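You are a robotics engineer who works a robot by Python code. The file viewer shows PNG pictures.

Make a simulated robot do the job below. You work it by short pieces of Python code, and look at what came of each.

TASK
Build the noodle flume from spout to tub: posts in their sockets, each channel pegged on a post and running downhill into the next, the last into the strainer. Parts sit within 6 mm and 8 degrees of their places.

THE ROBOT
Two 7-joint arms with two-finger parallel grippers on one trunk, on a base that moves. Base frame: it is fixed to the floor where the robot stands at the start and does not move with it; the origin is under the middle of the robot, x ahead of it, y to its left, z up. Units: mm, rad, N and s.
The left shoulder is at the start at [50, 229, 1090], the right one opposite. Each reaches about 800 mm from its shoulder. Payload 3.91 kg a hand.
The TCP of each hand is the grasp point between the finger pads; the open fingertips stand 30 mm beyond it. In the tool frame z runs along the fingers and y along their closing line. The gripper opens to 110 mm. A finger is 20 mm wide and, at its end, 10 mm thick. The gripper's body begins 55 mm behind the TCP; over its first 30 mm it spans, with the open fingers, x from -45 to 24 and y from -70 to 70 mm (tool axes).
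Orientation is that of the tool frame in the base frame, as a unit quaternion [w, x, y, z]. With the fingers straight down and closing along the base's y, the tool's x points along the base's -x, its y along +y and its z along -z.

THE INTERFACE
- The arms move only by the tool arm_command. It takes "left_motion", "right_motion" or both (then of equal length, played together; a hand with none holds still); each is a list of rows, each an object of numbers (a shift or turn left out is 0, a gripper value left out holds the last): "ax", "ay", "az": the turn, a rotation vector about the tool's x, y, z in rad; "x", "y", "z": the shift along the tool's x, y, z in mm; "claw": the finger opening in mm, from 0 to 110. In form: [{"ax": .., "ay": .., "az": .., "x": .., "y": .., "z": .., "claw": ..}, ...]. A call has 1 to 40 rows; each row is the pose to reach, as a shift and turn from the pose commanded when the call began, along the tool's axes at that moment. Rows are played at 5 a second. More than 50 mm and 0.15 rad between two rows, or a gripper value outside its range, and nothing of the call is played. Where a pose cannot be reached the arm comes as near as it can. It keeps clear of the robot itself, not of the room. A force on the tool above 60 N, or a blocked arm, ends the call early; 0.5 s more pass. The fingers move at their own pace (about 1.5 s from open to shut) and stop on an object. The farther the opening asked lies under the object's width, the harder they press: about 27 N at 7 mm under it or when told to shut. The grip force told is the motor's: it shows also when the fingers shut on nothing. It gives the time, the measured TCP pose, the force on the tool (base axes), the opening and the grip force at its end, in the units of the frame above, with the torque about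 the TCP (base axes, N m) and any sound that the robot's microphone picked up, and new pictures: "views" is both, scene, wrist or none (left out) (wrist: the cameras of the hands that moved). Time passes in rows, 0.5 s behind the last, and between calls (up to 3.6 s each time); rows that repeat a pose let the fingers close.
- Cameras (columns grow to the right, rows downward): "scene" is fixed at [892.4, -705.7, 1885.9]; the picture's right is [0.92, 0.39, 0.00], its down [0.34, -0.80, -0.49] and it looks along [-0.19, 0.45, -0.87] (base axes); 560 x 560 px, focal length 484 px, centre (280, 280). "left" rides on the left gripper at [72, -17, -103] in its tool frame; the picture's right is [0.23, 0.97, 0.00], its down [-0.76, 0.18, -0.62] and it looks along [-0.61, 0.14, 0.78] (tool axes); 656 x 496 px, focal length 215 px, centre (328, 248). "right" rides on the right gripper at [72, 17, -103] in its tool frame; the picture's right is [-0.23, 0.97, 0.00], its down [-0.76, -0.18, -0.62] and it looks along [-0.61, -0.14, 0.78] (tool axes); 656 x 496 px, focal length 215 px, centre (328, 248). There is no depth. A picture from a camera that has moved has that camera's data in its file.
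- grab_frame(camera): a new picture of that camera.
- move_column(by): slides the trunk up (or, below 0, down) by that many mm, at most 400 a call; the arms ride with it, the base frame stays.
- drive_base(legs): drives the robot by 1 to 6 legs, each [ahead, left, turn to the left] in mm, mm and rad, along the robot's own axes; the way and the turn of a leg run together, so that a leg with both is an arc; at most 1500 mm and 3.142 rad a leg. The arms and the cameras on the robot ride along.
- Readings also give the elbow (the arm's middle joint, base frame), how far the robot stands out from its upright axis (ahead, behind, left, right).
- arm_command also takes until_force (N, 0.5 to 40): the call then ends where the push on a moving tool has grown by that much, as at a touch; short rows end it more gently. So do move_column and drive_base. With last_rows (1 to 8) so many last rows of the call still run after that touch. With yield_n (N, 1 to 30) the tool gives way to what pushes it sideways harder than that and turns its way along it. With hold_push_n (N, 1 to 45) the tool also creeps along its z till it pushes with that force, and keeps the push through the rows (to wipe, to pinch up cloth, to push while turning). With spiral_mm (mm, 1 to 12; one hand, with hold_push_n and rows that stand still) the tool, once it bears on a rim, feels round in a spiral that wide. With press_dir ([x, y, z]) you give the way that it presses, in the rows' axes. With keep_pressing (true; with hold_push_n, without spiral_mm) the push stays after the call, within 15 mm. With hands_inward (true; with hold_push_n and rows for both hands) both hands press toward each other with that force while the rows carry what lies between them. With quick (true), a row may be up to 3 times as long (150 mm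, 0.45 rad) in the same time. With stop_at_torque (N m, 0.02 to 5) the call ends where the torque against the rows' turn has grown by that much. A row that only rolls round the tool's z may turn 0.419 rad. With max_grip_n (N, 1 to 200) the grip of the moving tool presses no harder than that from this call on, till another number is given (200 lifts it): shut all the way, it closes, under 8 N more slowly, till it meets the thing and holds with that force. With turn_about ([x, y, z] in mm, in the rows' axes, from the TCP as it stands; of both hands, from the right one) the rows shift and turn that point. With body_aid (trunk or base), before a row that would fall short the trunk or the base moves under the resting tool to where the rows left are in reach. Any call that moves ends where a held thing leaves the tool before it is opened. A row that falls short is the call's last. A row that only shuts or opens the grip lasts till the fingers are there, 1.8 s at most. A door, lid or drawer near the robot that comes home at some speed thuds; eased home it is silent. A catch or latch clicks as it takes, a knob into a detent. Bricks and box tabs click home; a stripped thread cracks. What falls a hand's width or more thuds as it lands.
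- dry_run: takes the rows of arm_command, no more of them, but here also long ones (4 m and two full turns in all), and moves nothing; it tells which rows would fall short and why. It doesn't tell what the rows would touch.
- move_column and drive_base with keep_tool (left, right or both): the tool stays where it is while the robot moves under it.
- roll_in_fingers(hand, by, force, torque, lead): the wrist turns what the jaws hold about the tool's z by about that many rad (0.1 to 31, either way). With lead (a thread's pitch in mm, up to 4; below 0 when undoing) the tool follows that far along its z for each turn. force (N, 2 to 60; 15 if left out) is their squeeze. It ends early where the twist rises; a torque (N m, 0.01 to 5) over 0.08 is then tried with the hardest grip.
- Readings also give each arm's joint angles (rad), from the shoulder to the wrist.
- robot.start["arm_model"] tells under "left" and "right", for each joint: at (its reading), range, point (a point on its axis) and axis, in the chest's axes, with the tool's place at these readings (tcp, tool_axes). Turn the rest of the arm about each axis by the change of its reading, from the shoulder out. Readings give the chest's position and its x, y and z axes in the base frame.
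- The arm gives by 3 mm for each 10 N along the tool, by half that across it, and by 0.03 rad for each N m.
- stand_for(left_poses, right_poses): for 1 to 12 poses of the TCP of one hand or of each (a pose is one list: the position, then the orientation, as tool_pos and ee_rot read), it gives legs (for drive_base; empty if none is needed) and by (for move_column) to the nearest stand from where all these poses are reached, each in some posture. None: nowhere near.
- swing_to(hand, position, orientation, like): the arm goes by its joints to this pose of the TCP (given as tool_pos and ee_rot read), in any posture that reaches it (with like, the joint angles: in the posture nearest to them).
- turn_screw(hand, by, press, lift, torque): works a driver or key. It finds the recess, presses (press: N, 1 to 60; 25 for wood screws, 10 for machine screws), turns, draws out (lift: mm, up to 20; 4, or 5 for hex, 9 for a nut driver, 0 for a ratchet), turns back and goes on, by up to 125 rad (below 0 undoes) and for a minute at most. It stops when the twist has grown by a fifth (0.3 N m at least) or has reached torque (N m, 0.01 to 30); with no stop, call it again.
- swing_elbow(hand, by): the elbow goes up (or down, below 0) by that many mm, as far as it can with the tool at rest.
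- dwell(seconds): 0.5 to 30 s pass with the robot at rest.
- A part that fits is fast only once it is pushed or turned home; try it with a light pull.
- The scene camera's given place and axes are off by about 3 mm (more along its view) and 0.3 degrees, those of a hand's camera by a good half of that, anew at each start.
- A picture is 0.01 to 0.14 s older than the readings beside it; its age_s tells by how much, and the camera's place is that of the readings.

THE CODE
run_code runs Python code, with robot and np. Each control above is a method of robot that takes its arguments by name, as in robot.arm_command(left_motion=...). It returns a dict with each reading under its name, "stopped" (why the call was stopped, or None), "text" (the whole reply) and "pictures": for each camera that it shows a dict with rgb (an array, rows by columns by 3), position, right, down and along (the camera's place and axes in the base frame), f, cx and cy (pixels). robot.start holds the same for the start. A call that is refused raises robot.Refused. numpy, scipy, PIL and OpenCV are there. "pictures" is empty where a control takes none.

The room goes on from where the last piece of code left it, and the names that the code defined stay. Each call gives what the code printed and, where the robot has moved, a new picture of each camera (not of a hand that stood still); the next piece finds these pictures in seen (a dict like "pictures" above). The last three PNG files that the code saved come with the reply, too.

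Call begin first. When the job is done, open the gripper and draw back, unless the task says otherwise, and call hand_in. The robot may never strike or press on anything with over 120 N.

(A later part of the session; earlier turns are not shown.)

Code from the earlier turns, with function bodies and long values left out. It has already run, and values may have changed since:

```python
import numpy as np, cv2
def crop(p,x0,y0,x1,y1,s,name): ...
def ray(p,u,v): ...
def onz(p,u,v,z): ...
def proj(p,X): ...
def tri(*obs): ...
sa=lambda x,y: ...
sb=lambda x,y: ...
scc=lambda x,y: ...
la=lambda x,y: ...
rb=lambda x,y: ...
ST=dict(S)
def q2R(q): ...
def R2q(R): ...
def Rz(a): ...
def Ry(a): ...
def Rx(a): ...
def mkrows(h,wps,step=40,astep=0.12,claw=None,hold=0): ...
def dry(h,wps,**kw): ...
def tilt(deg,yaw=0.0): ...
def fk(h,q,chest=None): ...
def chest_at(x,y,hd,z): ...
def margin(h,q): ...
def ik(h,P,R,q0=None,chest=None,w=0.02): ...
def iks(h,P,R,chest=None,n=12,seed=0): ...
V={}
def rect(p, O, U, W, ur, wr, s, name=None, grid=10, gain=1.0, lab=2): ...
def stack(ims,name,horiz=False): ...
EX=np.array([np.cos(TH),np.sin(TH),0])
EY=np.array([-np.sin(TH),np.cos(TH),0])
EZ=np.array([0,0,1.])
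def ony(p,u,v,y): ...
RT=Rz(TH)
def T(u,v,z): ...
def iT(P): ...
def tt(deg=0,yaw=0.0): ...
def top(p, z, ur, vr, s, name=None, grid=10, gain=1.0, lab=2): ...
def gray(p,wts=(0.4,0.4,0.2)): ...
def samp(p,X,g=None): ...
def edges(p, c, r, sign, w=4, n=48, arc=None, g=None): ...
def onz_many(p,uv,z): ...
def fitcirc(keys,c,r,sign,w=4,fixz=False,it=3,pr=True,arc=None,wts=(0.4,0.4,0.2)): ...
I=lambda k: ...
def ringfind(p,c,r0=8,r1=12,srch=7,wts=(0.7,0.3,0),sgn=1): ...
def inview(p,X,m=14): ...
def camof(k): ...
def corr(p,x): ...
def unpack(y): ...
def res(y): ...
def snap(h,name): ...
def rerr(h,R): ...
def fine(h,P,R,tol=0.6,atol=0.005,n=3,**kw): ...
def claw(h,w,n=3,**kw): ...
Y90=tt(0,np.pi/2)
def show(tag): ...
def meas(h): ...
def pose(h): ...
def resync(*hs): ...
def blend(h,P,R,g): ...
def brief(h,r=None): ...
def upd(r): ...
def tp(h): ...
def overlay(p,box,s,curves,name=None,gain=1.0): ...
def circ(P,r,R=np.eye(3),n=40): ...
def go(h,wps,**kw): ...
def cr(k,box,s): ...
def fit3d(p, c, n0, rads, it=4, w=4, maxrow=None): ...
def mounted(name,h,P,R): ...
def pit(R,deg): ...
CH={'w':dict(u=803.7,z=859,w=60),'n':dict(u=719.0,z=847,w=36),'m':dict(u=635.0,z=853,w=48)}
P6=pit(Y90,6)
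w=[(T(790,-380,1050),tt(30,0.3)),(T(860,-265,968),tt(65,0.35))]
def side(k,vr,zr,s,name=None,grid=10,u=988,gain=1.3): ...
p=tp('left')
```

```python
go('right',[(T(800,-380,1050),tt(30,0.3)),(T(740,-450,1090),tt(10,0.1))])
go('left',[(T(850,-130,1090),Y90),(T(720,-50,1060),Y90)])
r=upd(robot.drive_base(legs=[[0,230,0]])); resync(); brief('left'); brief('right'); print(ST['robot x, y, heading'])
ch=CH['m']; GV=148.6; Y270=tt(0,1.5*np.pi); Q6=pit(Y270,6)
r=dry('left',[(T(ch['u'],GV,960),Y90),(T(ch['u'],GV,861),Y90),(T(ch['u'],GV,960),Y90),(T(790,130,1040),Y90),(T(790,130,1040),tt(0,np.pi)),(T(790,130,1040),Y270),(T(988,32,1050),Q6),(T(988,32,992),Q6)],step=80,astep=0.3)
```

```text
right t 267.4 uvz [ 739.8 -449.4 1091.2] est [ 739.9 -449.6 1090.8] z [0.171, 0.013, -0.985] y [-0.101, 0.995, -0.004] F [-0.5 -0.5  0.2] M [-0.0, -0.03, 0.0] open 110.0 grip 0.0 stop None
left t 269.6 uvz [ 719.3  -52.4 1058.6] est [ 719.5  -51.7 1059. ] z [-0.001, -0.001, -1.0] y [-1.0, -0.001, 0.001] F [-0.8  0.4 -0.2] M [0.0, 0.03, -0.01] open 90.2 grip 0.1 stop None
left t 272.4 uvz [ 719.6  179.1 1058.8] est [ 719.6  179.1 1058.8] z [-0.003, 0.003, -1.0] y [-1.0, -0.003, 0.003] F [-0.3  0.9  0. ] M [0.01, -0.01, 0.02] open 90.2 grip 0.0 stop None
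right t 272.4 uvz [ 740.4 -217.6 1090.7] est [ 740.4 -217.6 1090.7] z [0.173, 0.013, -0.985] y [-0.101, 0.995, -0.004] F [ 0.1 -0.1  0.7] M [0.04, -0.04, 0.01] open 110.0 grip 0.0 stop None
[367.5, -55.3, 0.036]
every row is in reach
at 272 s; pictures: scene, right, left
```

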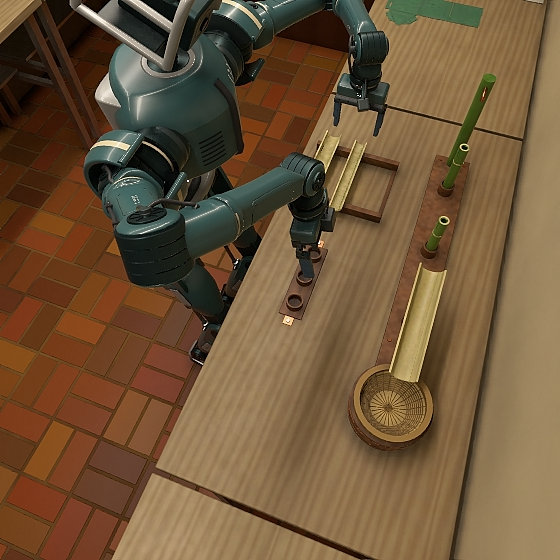

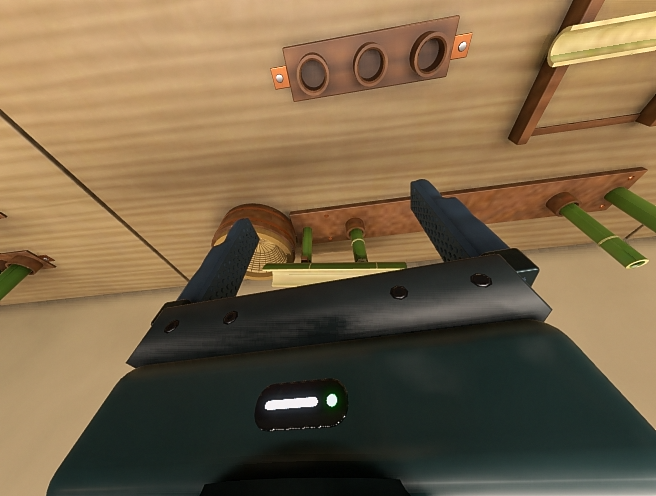

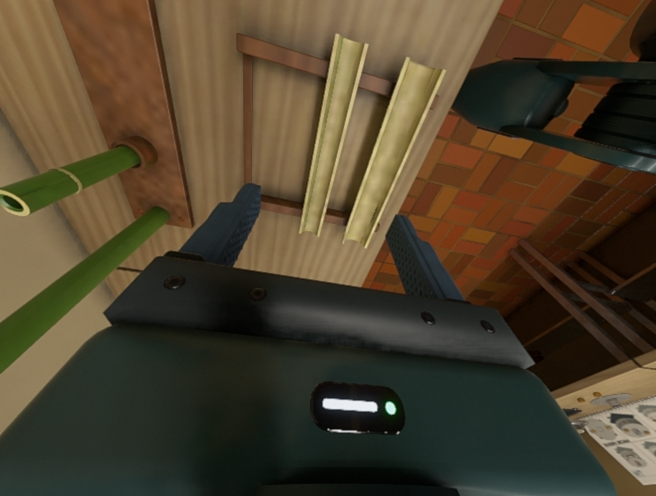

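```python
go('right',[(T(740,-300,1090),tt(10,0.1))])
go('left',[(T(ch['u'],GV,980),Y90)],claw=70)
go('left',[(T(ch['u'],GV,910),Y90)],step=20); snap('left','Lm0')
go('left',[(T(ch['u'],GV,861),Y90)],step=10,until_force=3); snap('left','Lm1'); print(ST['left_joint angles'])
stack([top(V[k],853,(595,675),(50,250),5,grid=10) for k in ('Lm0','Lm1')],'a.png')
```

```text
right t 273.5 uvz [ 739.7 -298.4 1092. ] est [ 739.9 -299.4 1090.7] z [0.169, 0.019, -0.985] y [-0.102, 0.995, 0.002] F [-0.3 -0.5 -0.1] M [-0.02, 0.02, -0.01] open 110.0 grip 0.0 stop None
left t 274.5 uvz [635.8 149.5 978.4] est [635.3 149.  979.3] z [0.006, -0.0, -1.0] y [-1.0, -0.003, -0.006] F [-0.6 -0.2 -0.3] M [-0.01, -0.01, 0.03] open 70.6 grip 0.0 stop None
left t 275.8 uvz [634.4 150.1 909.1] est [634.8 149.1 909.7] z [0.001, -0.001, -1.0] y [-1.0, -0.001, -0.001] F [ 0.1 -0.1 -0.1] M [-0.03, 0.01, 0.02] open 70.6 grip 0.1 stop None
left t 278.3 uvz [632.9 147.6 861.2] est [634.3 148.3 861.1] z [0.001, -0.001, -1.0] y [-1.0, -0.001, -0.001] F [-0.1 -0.4 -0.7] M [0.0, 0.03, 0.04] open 70.6 grip 0.1 stop None
[1.033, 1.093, -1.677, 2.346, -2.171, 1.344, -0.23]
at 278 s; pictures: scene, right, left, a.png
```

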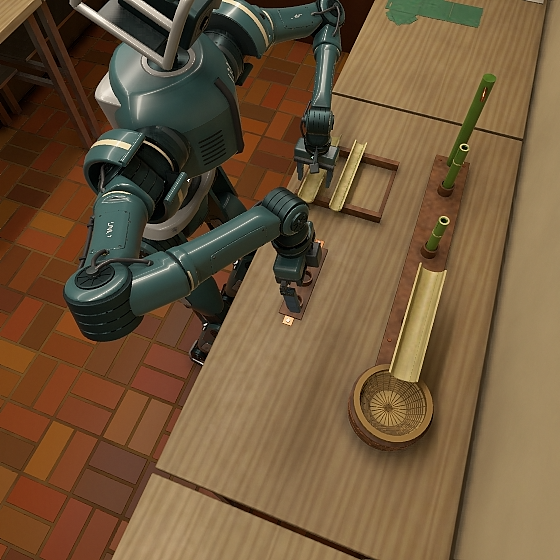

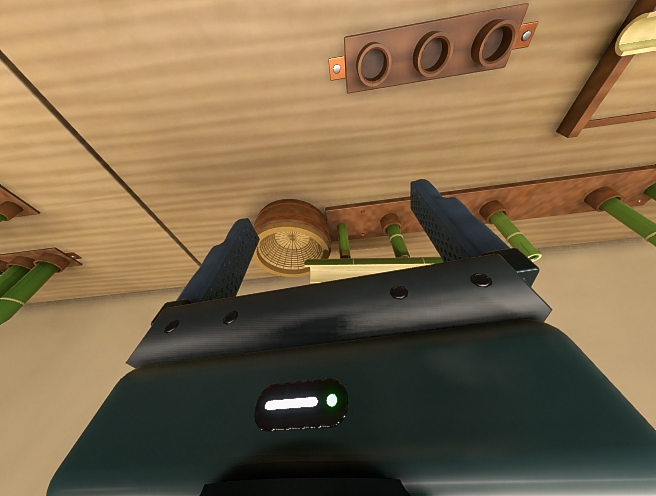

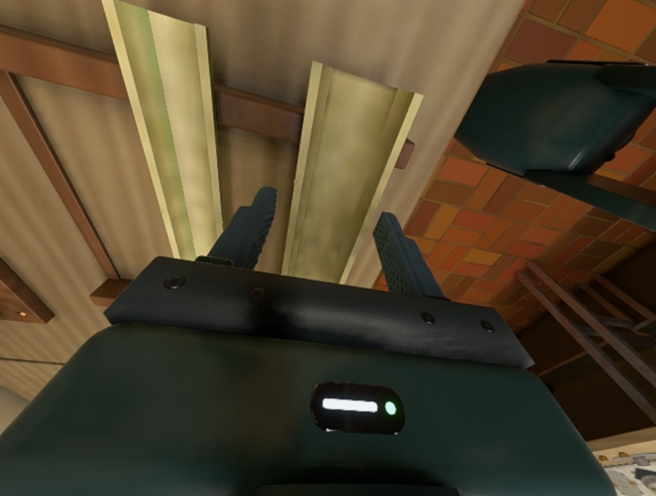

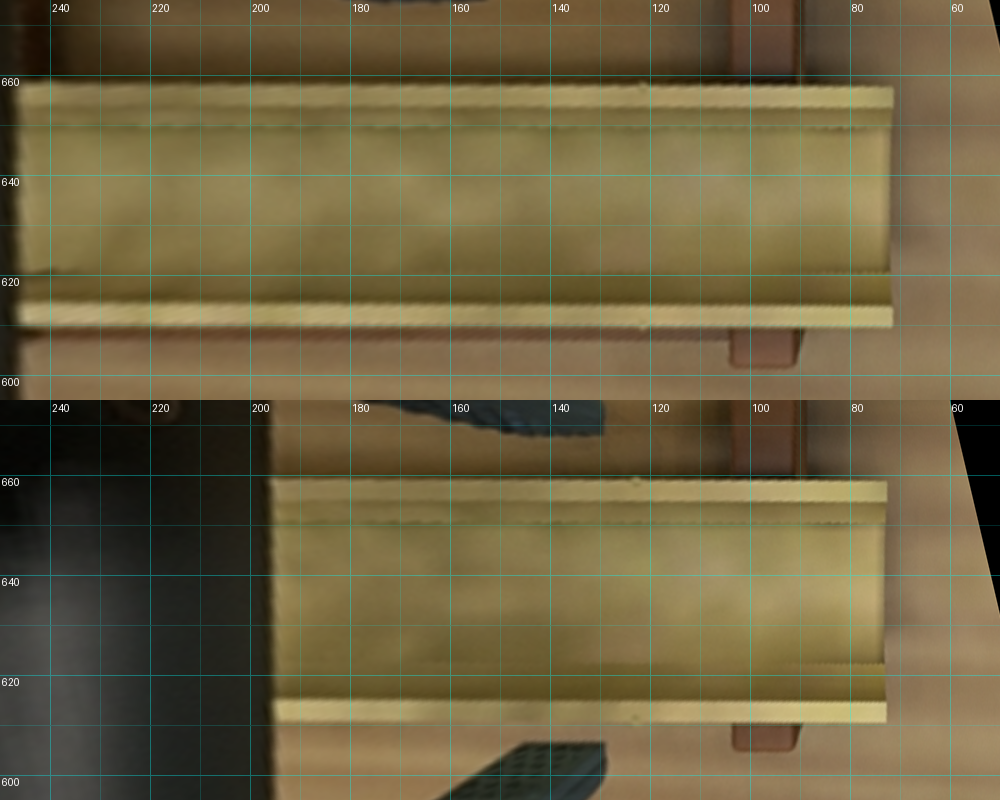

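```python
claw('left',55,2); claw('left',28,6,max_grip_n=15); snap('left','Lm2')
assert 47<ST['left_opening']<53
p=tp('left')
go('left',[(T(p[0],p[1],895),Y90)],step=4,until_force=6); snap('left','Lm3')
assert not ST['stopped']
go('left',[(T(p[0],p[1],960),Y90),(T(800,130,1040),Y90)],step=15); snap('left','Lm4')
stack([I('Lm2'),I('Lm4')],'a.png',True)
```

```text
left t 279.5 uvz [634.5 148.5 861.4] est [634.3 148.3 861.1] z [-0.004, -0.004, -1.0] y [-1.0, 0.005, 0.004] F [-0.   0.1  0.1] M [0.02, -0.0, 0.04] open 55.6 grip 0.1 stop None
left t 281.3 uvz [634.3 148.5 861.4] est [634.3 148.3 861.1] z [-0.004, -0.004, -1.0] y [-1.0, 0.005, 0.004] F [ 0.1  0.1 -0.1] M [-0.0, -0.04, 0.01] open 49.7 grip 15.9 stop None
left t 283.7 uvz [635.5 147.9 894.5] est [634.7 148.2 894.8] z [-0.003, -0.006, -1.0] y [-1.0, 0.005, 0.003] F [-0.2 -0.  -0.5] M [-0.05, -0.06, 0.01] open 49.7 grip 15.9 stop None
left t 287.9 uvz [ 799.8  130.  1041.6] est [ 799.9  130.  1040.9] z [0.004, -0.002, -1.0] y [-1.0, 0.005, -0.004] F [ 0.  -0.1 -0.9] M [-0.04, -0.02, -0.04] open 49.7 grip 14.6 stop None
at 288 s; pictures: scene, left, a.png
```

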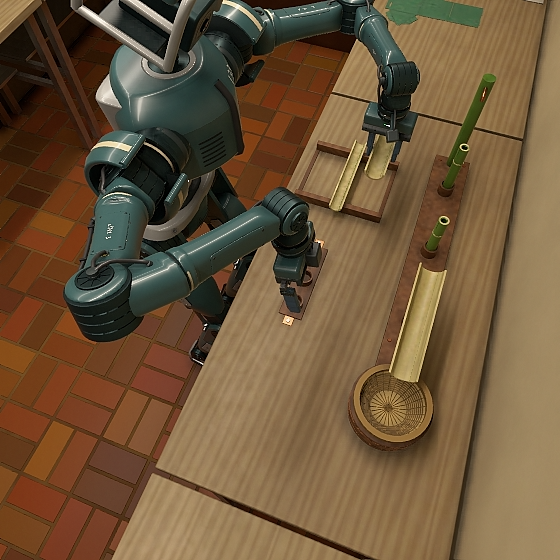

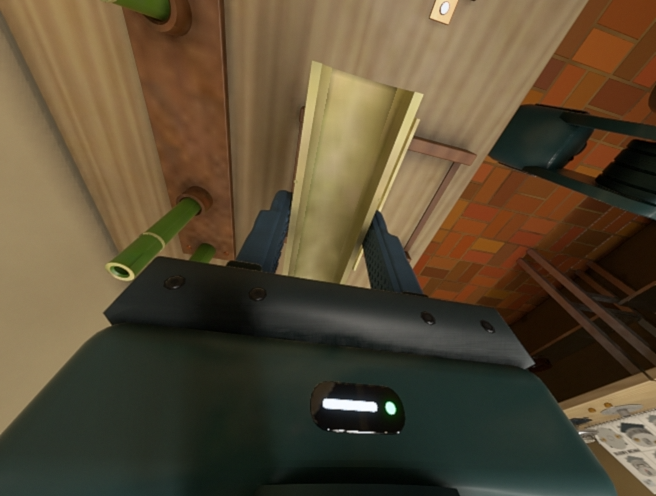

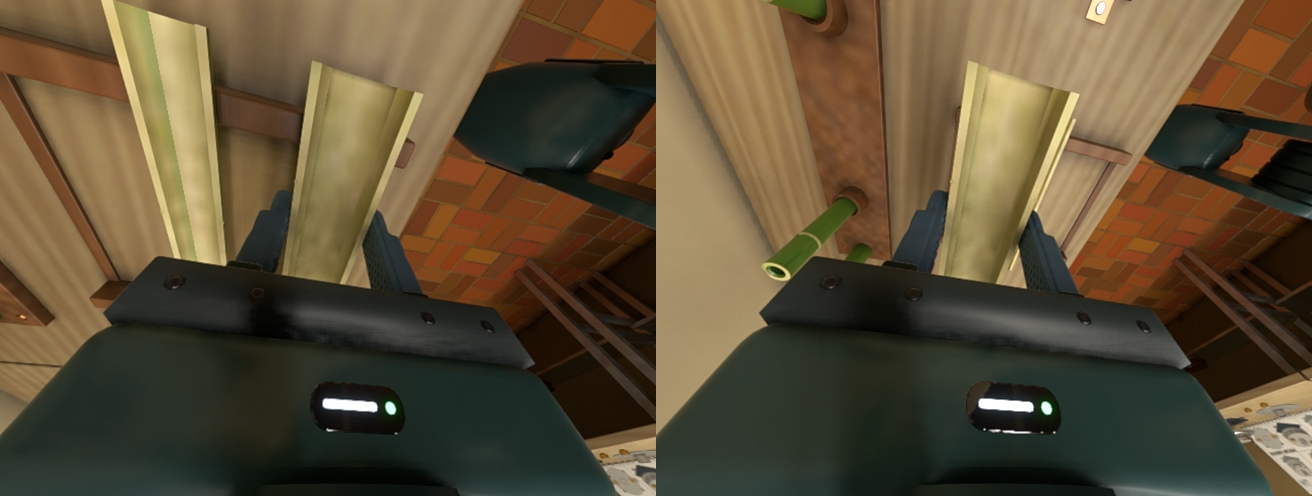

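```python
go('left',[(T(800,130,1050),tt(0,np.pi))],astep=0.1)
go('left',[(T(810,110,1060),Y270)],astep=0.1)
go('left',[(T(988,32,1065),Q6)],step=20)
go('left',[(T(988.2,32,1029),Q6)],step=10,until_force=3); print(ST['left_joint angles'],iT(ST['left_elbow']))
w=[(T(790,-180,1070),tt(30,0.4)),(T(860,-70,1002),tt(65,0.5))]
r=dry('right',w)
```

```text
left t 291.6 uvz [ 801.6  129.7 1048.3] est [ 800.4  129.9 1049.6] z [-0.004, 0.004, -1.0] y [0.003, -1.0, -0.004] F [ 0.2  0.2 -0.9] M [-0.04, -0.03, 0.02] open 49.7 grip 15.7 stop None
left t 295.3 uvz [ 810.2  110.2 1060.1] est [ 810.1  110.1 1060. ] z [-0.0, -0.003, -1.0] y [1.0, 0.001, -0.0] F [-0.3  0.7 -0.6] M [0.03, 0.04, 0.02] open 49.7 grip 16.1 stop None
left t 298.0 uvz [ 986.8   32.6 1063.8] est [ 987.4   32.4 1064.4] z [0.001, 0.103, -0.995] y [1.0, 0.001, 0.001] F [ 0.5  0.2 -0.8] M [0.04, 0.01, -0.02] open 49.7 grip 15.7 stop None
left t 300.0 uvz [ 990.3   33.3 1030.2] est [ 988.8   32.4 1029.4] z [0.001, 0.103, -0.995] y [1.0, 0.001, 0.001] F [-0.1  0.1 -0.4] M [0.03, 0.02, 0.02] open 49.7 grip 16.0 stop None
[1.545, 0.047, -1.442, 0.606, -1.78, 1.676, 2.121] [ 726.6  155.1 1205.1]
right hand would fall short: row 9, 10 (row 9: joint 5 at its end (1 is at the shoulder); short by 3.0 mm and 0.017 rad; another posture of the arm reaches the last pose; with body_aid the robot looks for a place from which the rows are in reach)
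at 300 s; pictures: scene, left
```

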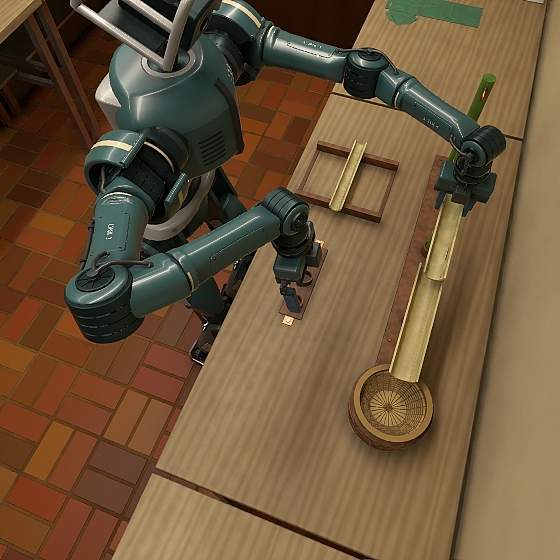

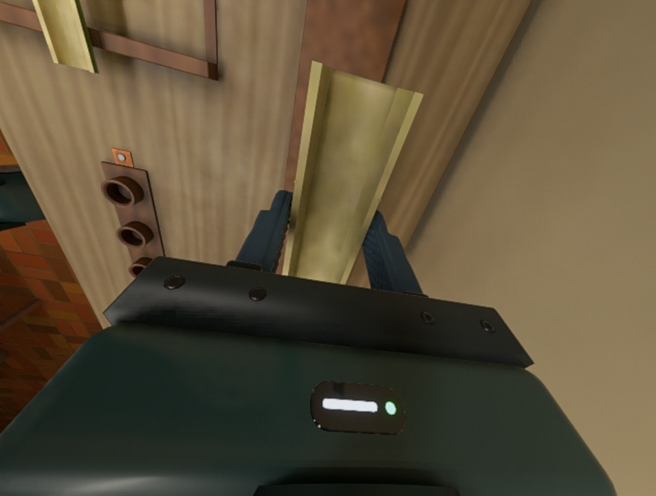

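```python
for w in ([(T(790,-170,1070),tt(30,0.1)),(T(855,-40,998),tt(62,0.15))],[(T(790,-170,1070),tt(30,0.0)),(T(850,-40,990),tt(58,0.0))]):
    r=dry('right',w)
    if 'every row' in r['text']:
        go('right',w,hold=3); snap('right','Rv5'); print(ST['right_joint angles'],iT(ST['right_elbow']))
        side('Rv5',(-200,120),(900,1050),3.8,'a.png')
        side('Rv5',(3,73),(935,1010),12,'b.png',5)
        break
```

```text
every row is in reach
right t 302.7 uvz [853.4 -40.1 998.6] est [853.9 -40.1 998.4] z [0.869, 0.132, -0.477] y [-0.151, 0.989, -0.001] F [-0.   0.1 -0.1] M [-0.01, -0.01, 0.02] open 110.0 grip 0.1 stop None
[1.796, 0.073, -2.201, 1.929, -2.693, 1.319, -0.967] [ 718.3 -305.6 1270.9]
at 303 s; pictures: scene, right, a.png, b.png
```

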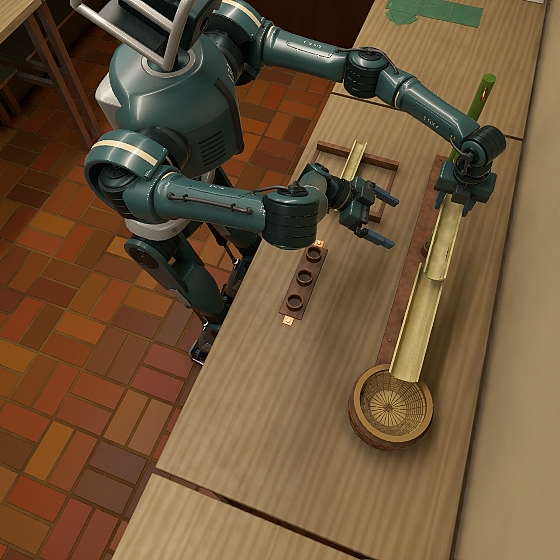

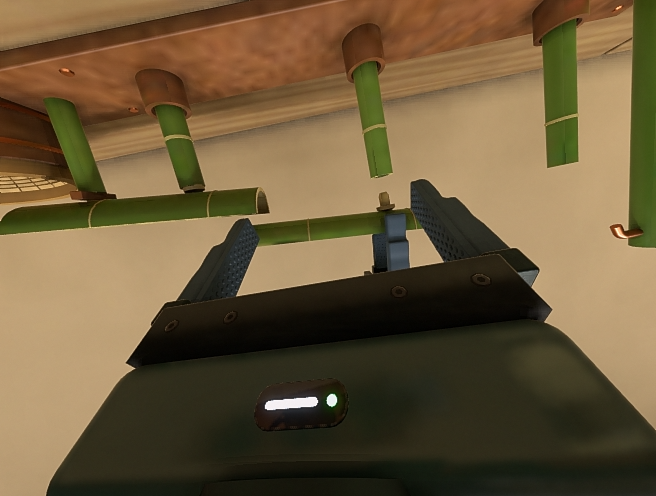

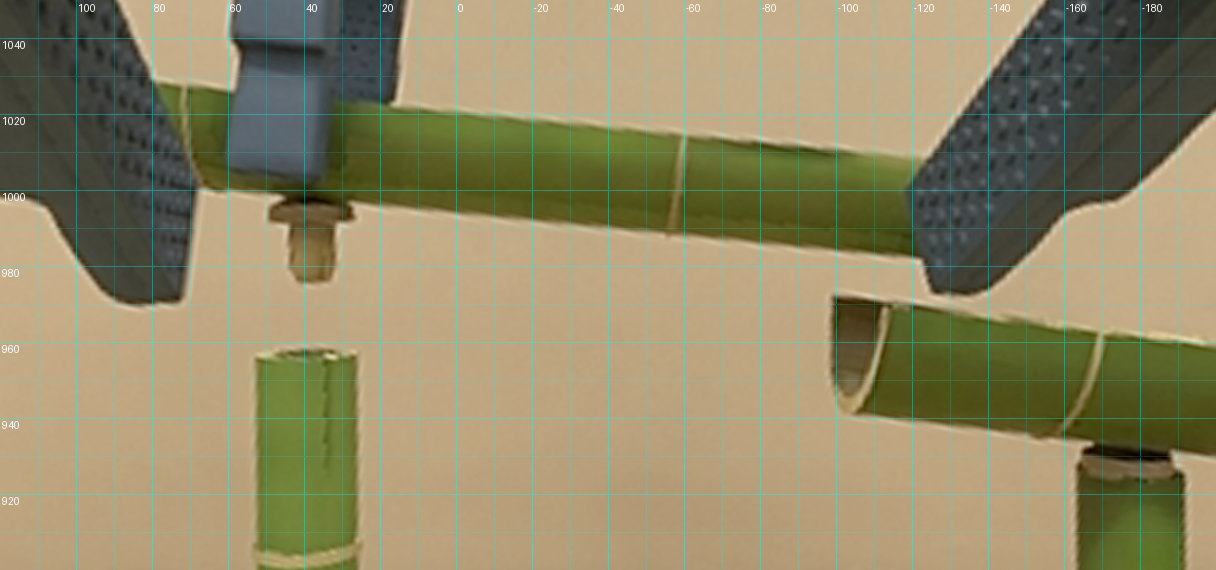

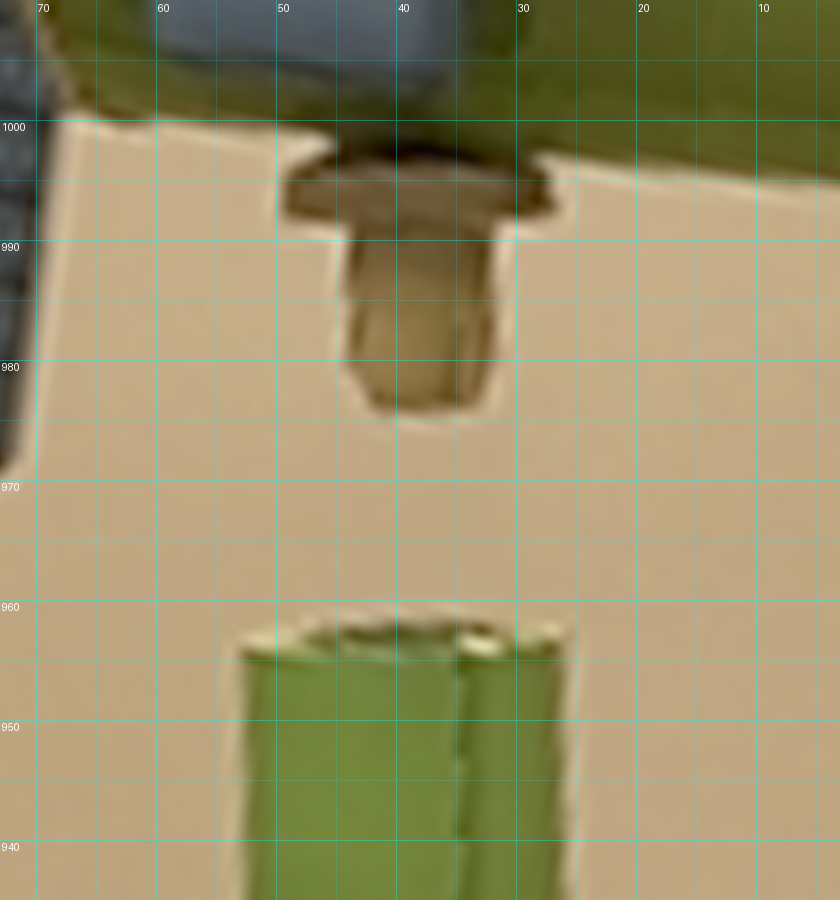

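```python
p=tp('left')
go('left',[(T(988.2,p[1]+1.4,p[2]-10),Q6),(T(988.2,p[1]+1.4,p[2]-40),Q6)],step=2,until_force=4)
snap('right','Rv6')
side('Rv6',(-200,120),(900,1050),3.8,'a.png')
side('Rv6',(3,73),(930,990),12,'b.png',5)
```

```text
left t 307.4 uvz [987.4  33.2 994.3] est [987.4  33.2 994.3] z [0.001, 0.103, -0.995] y [1.0, 0.001, 0.001] F [-0.4  0.4 -1.3] M [0.03, 0.03, 0.0] open 49.7 grip 16.1 stop stopped in row 21 (left hand): the force on the tool changed by as much as was asked; the commanded pose now lies on the row's line, as far along as the tool got
at 307 s; pictures: scene, left, a.png, b.png
```

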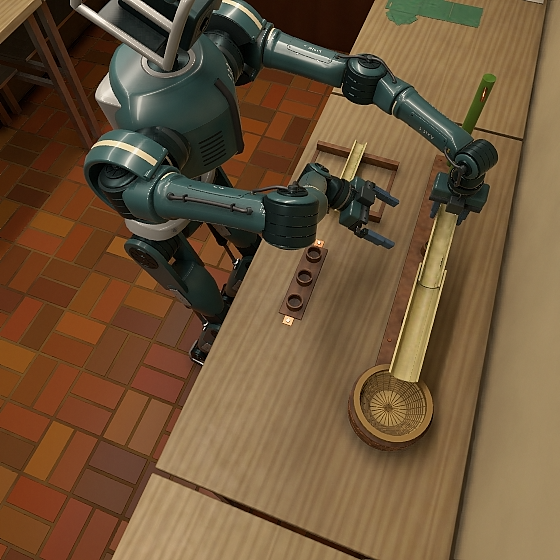

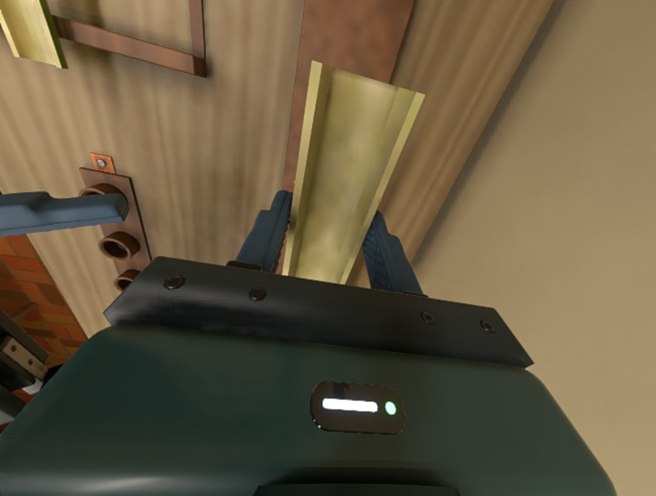

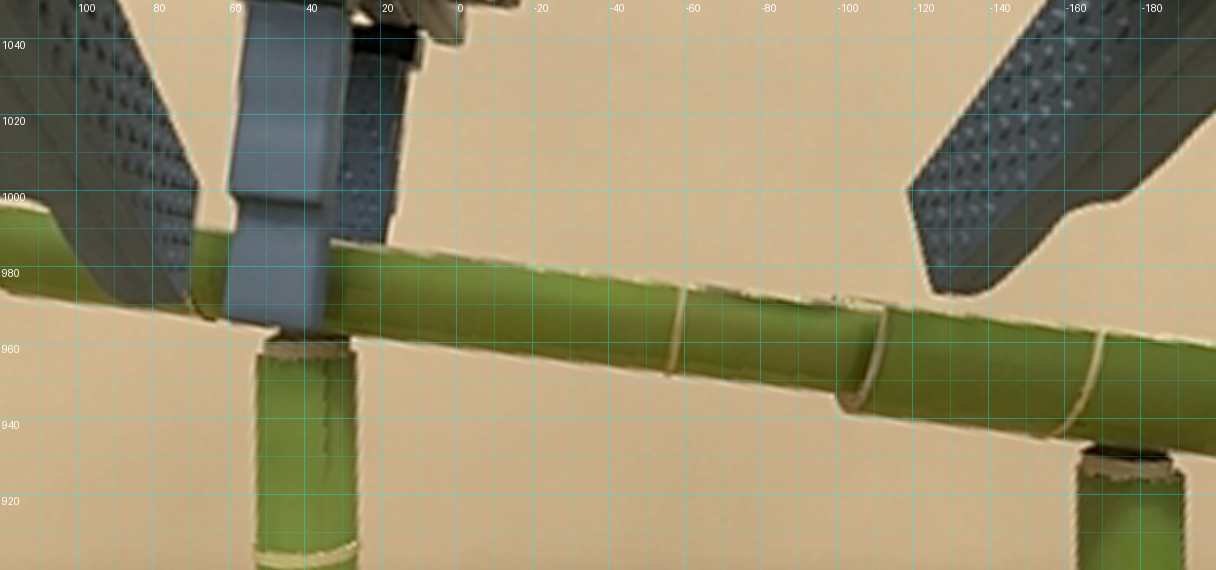

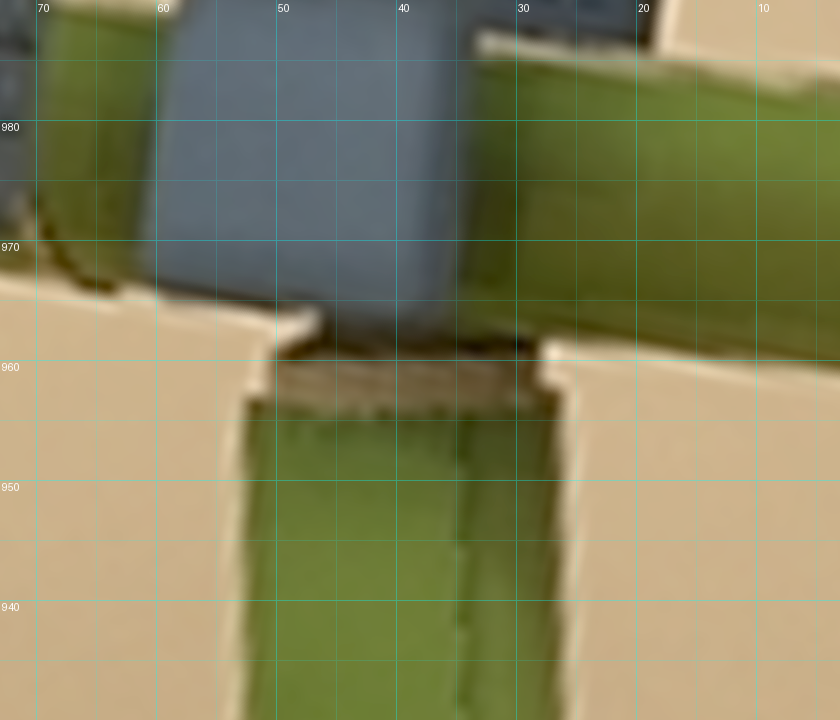

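```python
claw('left',58,3); claw('left',80,2)
p=tp('left')
go('left',[(T(p[0],p[1]-6,p[2]+60),Q6)],step=8)
go('left',[(T(980,-60,1110),Y270)],step=20); snap('left','Lm5'); snap('right','Rv7')
side('Rv7',(-200,420),(880,1130),2,'a.png')
rect(V['Lm5'],T(0,39,956.5+31.5),RT@Rx(np.radians(6))@np.array([0,1,0]),EX,(90,-220),(940,1040),4,'b.png')
```

```text
left t 308.4 uvz [989.   32.9 995.8] est [987.4  33.2 994.3] z [-0.002, 0.109, -0.994] y [1.0, 0.001, -0.002] F [ 0.  -0.   0.3] M [0.01, -0.0, 0.01] open 57.5 grip 0.1 stop None
left t 309.4 uvz [989.   33.  995.8] est [987.4  33.2 994.3] z [-0.002, 0.109, -0.994] y [1.0, 0.001, -0.002] F [-0.3 -0.   0.2] M [0.0, 0.0, 0.04] open 79.5 grip 0.0 stop None
left t 311.5 uvz [ 989.8   25.9 1056.5] est [ 988.2   26.8 1055. ] z [-0.002, 0.109, -0.994] y [1.0, 0.001, -0.002] F [-0.3 -0.2  0.5] M [0.01, -0.01, 0.01] open 79.5 grip 0.0 stop None
  >> left hand out of reach, approached as far as the arm can: row 6 (row 6: the arm is stretched; short by 18.0 mm and 0.017 rad)
  (off target by [ 1.9 16.1 -9.7] [0.021, -0.001, 0.003] )
left t 313.0 uvz [ 981.9  -43.9 1100.3] est [ 981.9  -43.9 1100.3] z [0.002, 0.021, -1.0] y [1.0, 0.003, 0.002] F [ 0.2  0.3 -0.3] M [0.04, -0.0, 0.02] open 79.5 grip 0.0 stop None
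Traceback (most recent call last):
  File "code67", line 5, in <module>
    go('left',[(T(980,-60,1110),Y270)],step=20); snap('left','Lm5'); snap('right','Rv7')
    ~~^^^^^^^^^^^^^^^^^^^^^^^^^^^^^^^^^^^^^^^^^
  File "code32", line 5, in go
    if 'out of reach' in r['text']: raise RuntimeError('fell short')
                                    ^^^^^^^^^^^^^^^^^^^^^^^^^^^^^^^^
RuntimeError: fell short
at 313 s; pictures: scene, left
```

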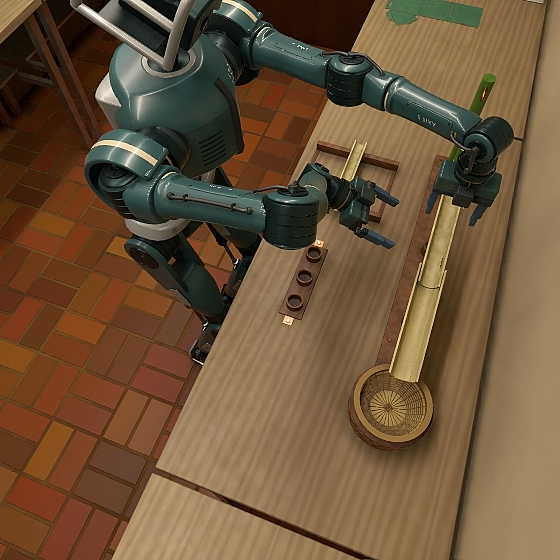

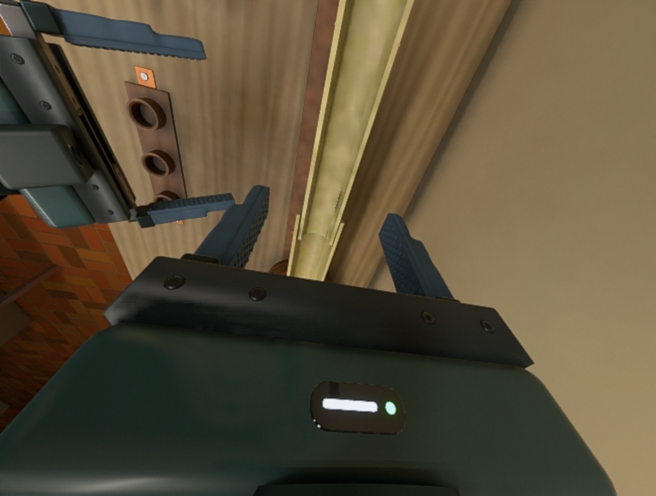

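```python
snap('left','Lm5'); snap('right','Rv7')
side('Rv7',(-200,420),(880,1130),2,'a.png')
rect(V['Lm5'],T(0,39,956.5+31.5),RT@Rx(np.radians(6))@np.array([0,1,0]),EX,(90,-220),(940,1040),4,'b.png')
```

```text
at 313 s; pictures: a.png, b.png
```

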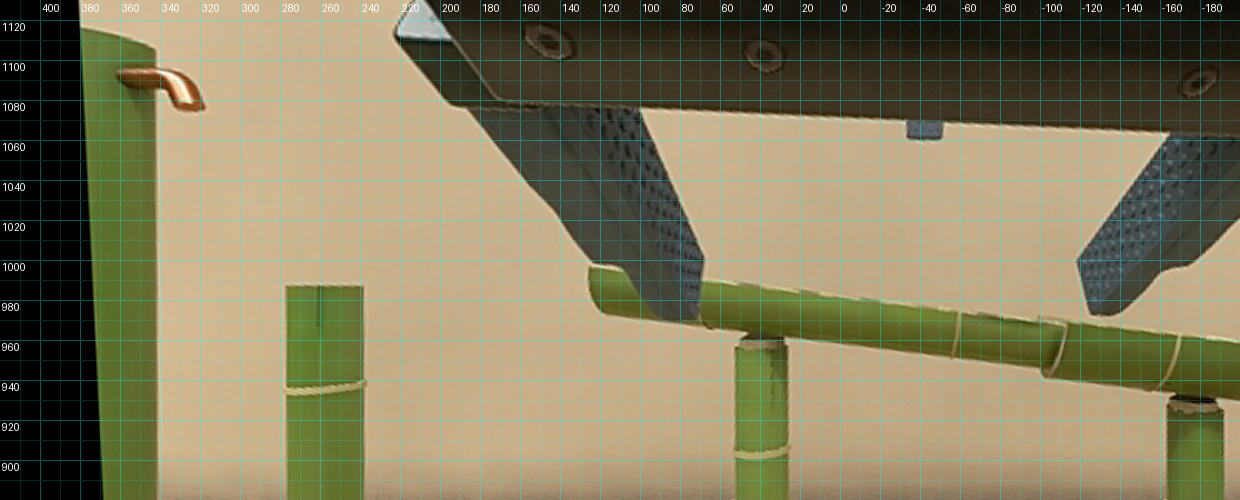

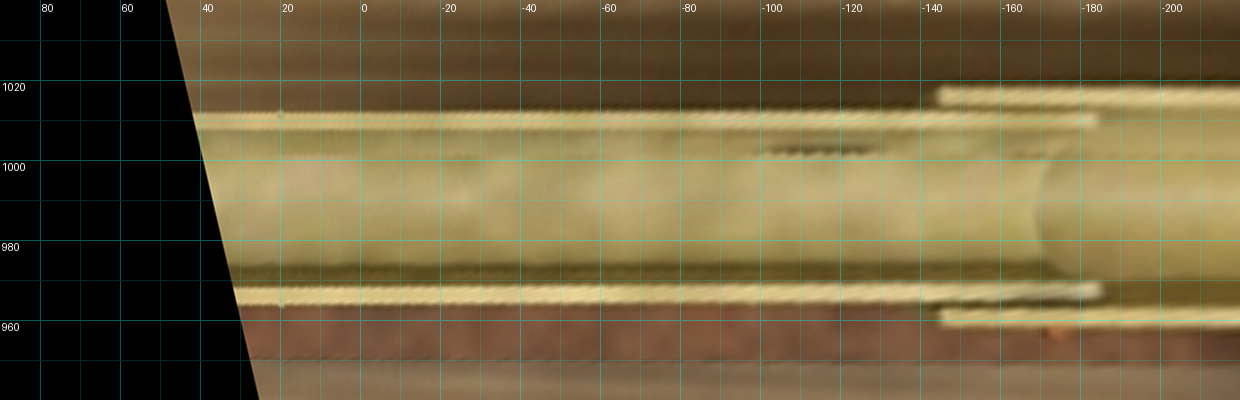

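```python
go('right',[(T(790,-170,1070),tt(30,0.1)),(T(740,-280,1090),tt(10,0.1))])
go('left',[(T(900,10,1110),Y270),(T(780,100,1090),tt(0,np.pi))],astep=0.14)
go('left',[(T(720,120,1040),Y90)],astep=0.14,claw=58)
r=upd(robot.drive_base(legs=[[0,130,0]])); resync(); brief('left'); brief('right'); print(ST['robot x, y, heading'])
ch=CH['n']; GV=252
r=dry('left',[(T(ch['u'],GV,960),Y90),(T(ch['u'],GV,857),Y90),(T(ch['u'],GV,960),Y90),(T(850,190,1085),P6),(T(988,190,1085),P6),(T(988,250,1056),P6),(T(988,250,1020),P6)],step=80,astep=0.3)
assert 'every row' in r['text']
go('left',[(T(ch['u'],GV,970),Y90)])
go('left',[(T(ch['u'],GV,905),Y90)],step=20); snap('left','Ln0')
go('left',[(T(ch['u'],GV,857),Y90)],step=10,until_force=3); snap('left','Ln1')
stack([top(V[k],847,(685,755),(150,350),5,grid=10) for k in ('Ln0','Ln1')],'a.png')
```

```text
right t 315.3 uvz [ 740.8 -279.9 1088.8] est [ 740.5 -279.9 1089.2] z [0.175, 0.02, -0.984] y [-0.104, 0.995, 0.001] F [-0.4 -1.1  0.3] M [-0.01, 0.0, 0.0] open 110.0 grip 0.1 stop None
left t 319.2 uvz [ 778.9   99.6 1090.8] est [ 779.3   99.8 1090.5] z [-0.002, -0.002, -1.0] y [-0.003, -1.0, 0.002] F [-0.2  0.2 -0.2] M [-0.04, -0.03, -0.01] open 79.5 grip 0.2 stop None
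left t 322.1 uvz [ 718.7  121.3 1041.2] est [ 719.5  120.5 1040.4] z [0.001, -0.001, -1.0] y [-1.0, 0.005, -0.001] F [ 0.3  0.1 -0.1] M [0.01, -0.01, 0.0] open 58.1 grip 0.0 stop None
left t 324.2 uvz [ 719.1  249.7 1041.4] est [ 719.1  249.7 1041.4] z [0.001, -0.001, -1.0] y [-1.0, 0.002, -0.001] F [-0.  -0.2  1.1] M [0.01, -0.03, 0.01] open 58.1 grip 0.0 stop None
right t 324.2 uvz [ 740.4 -150.7 1090.1] est [ 740.4 -150.7 1090.1] z [0.175, 0.017, -0.984] y [-0.101, 0.995, -0.0] F [-0.8 -0.2  0.4] M [-0.01, -0.01, 0.04] open 110.0 grip 0.1 stop None
[360.2, 72.6, 0.039]
every row is in reach
left t 325.1 uvz [717.4 251.3 969. ] est [718.4 251.8 969.6] z [0.001, -0.001, -1.0] y [-1.0, 0.002, -0.001] F [-0.2  0.  -0.7] M [0.0, 0.03, -0.02] open 58.1 grip 0.0 stop None
left t 326.5 uvz [721.6 251.9 905.3] est [719.9 252.  905.1] z [0.001, -0.001, -1.0] y [-1.0, 0.002, -0.001] F [-0.2  0.3 -0.4] M [0.02, 0.03, 0.0] open 58.1 grip 0.1 stop None
left t 329.0 uvz [718.7 252.4 858.4] est [718.9 252.1 857.5] z [0.001, -0.001, -1.0] y [-1.0, 0.002, -0.001] F [ 0.1 -0.3 -0.2] M [0.01, 0.01, -0.01] open 58.1 grip 0.1 stop None
at 329 s; pictures: scene, right, left, a.png
```

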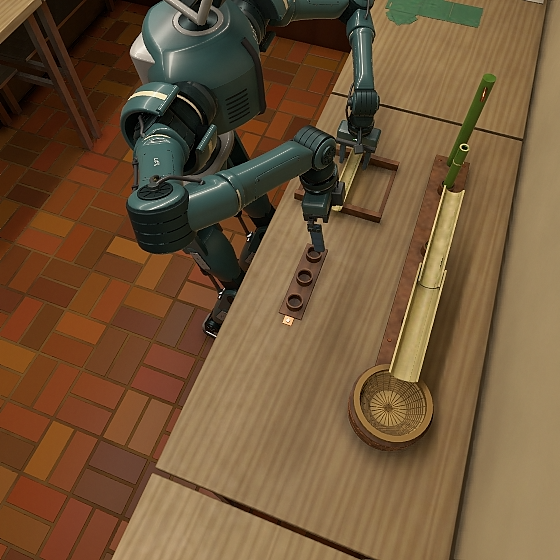

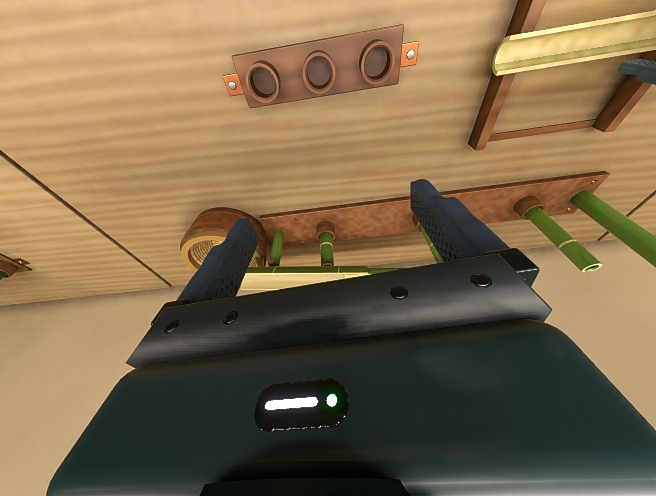

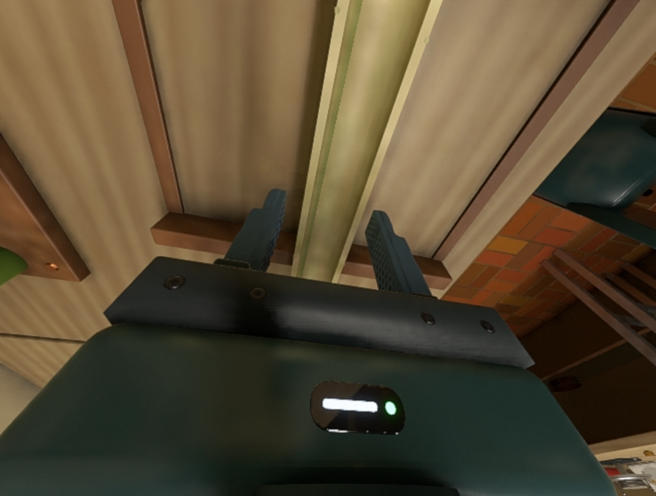

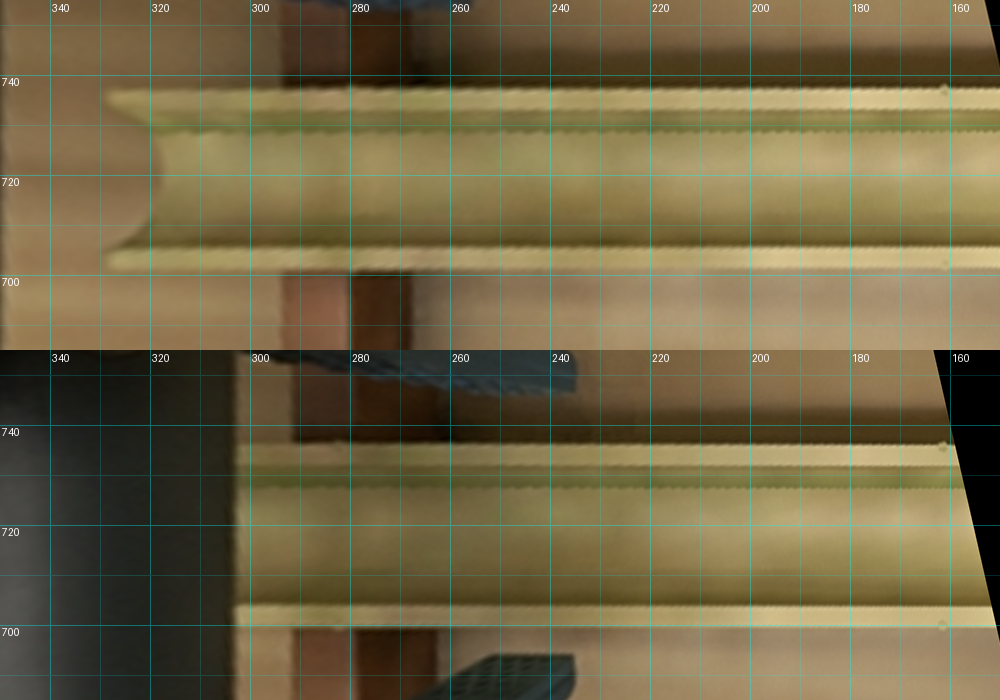

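```python
claw('left',43,2); claw('left',16,6,max_grip_n=15); snap('left','Ln2')
assert 35<ST['left_opening']<41
p=tp('left')
go('left',[(T(p[0],p[1],892),Y90)],step=4,until_force=6)
assert not ST['stopped']
go('left',[(T(p[0],p[1],960),Y90),(T(850,180,1085),P6),(T(988,180,1085),P6)],step=18); snap('left','Ln3')
go('left',[(T(988.3,195,1056),P6),(T(988.3,250.4,1056),P6)],step=6,until_force=3); print(ST['left_joint angles'],iT(ST['left_elbow']))
assert not ST['stopped']
for w in ([(T(790,0,1090),tt(30,0.1)),(T(855,180,1028),tt(62,0.15))],[(T(790,0,1090),tt(30,0.0)),(T(850,150,1022),tt(58,0.1))]):
    r=dry('right',w)
    if 'every row' in r['text']: break
stack([I('Ln2'),I('Ln3')],'a.png',True)
```

```text
left t 330.2 uvz [718.7 252.4 858.4] est [718.9 252.1 857.5] z [0.001, -0.001, -1.0] y [-1.0, 0.002, -0.001] F [ 0.3 -0.2 -0.3] M [-0.01, 0.01, -0.02] open 43.2 grip 0.1 stop None
left t 332.0 uvz [718.7 252.4 858.5] est [718.9 252.1 857.5] z [0.001, -0.001, -1.0] y [-1.0, 0.002, -0.001] F [-0.2 -0.   0.2] M [-0.03, 0.02, 0.0] open 36.7 grip 16.3 stop None
left t 334.4 uvz [719.9 251.9 891.8] est [719.2 252.1 891.9] z [0.001, -0.001, -1.0] y [-1.0, 0.002, -0.001] F [ 0.3 -0.1 -0.1] M [0.01, 0.01, -0.03] open 36.7 grip 15.9 stop None
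left t 339.6 uvz [ 988.8  180.5 1081.3] est [ 988.6  180.3 1082.4] z [-0.002, 0.106, -0.994] y [-1.0, -0.004, 0.002] F [ 0.7  0.1 -0.3] M [0.03, -0.01, -0.01] open 36.7 grip 15.8 stop None
left t 343.6 uvz [ 989.1  248.7 1057.8] est [ 988.6  249.8 1056.7] z [-0.001, 0.105, -0.995] y [-1.0, 0.002, 0.001] F [ 0.5 -0.1 -0.1] M [0.03, 0.01, 0.0] open 36.7 grip 16.5 stop None
[1.627, 0.281, -1.562, 0.777, -1.642, 1.677, -1.082] [ 716.   354.9 1228.9]
every row is in reach
at 344 s; pictures: scene, left, a.png
```

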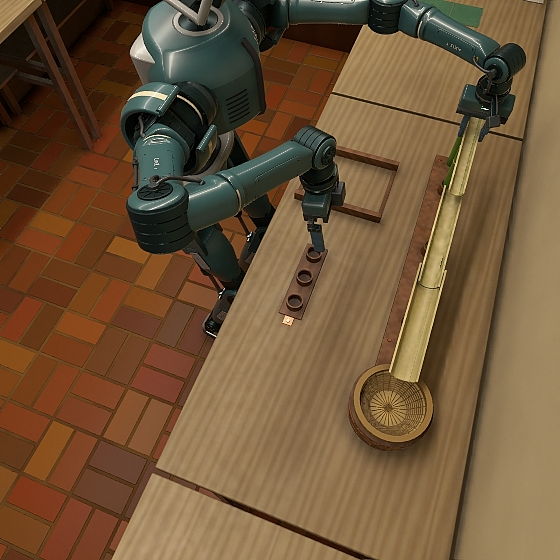

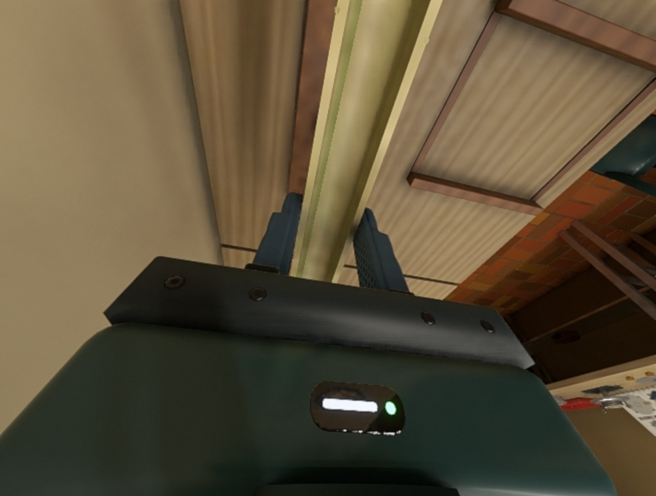

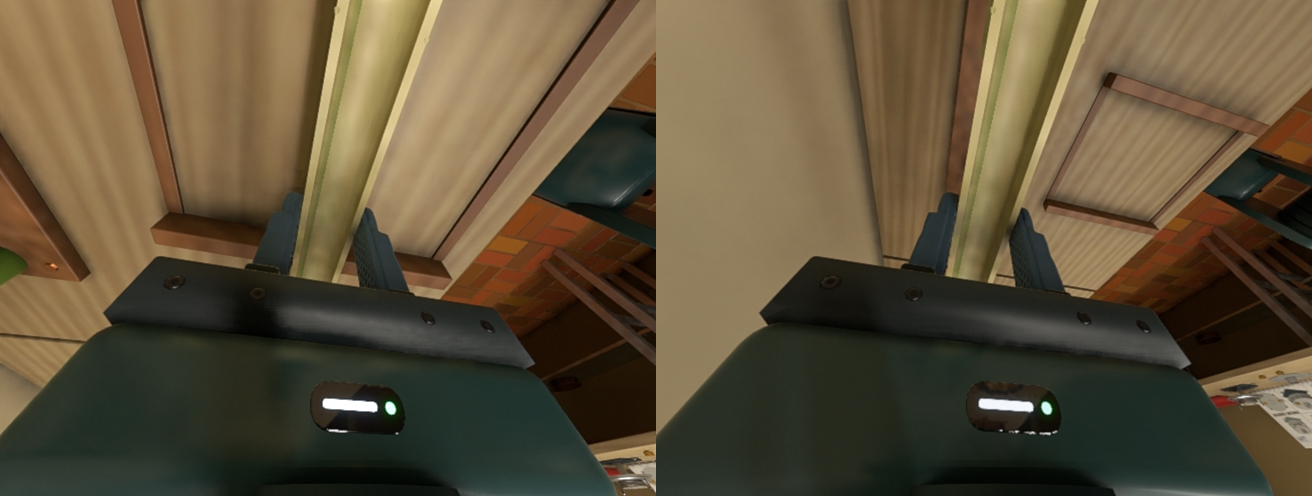

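```python
go('right',w,hold=3); snap('right','Rv8'); print(ST['right_joint angles'],iT(ST['right_elbow']))
side('Rv8',(40,400),(940,1120),3.4,'a.png')
side('Rv8',(222,292),(965,1040),12,'b.png',5)
```

```text
right t 346.9 uvz [ 854.1  178.3 1028.9] est [ 854.4  178.8 1028.6] z [0.872, 0.131, -0.472] y [-0.151, 0.988, -0.005] F [ 0.1  0.3 -0.1] M [-0.02, 0.0, 0.03] open 110.0 grip 0.1 stop None
[1.92, -0.223, -2.171, 1.693, -2.426, 1.246, -0.965] [ 698.2  -87.5 1301.6]
at 347 s; pictures: scene, right, a.png, b.png
```

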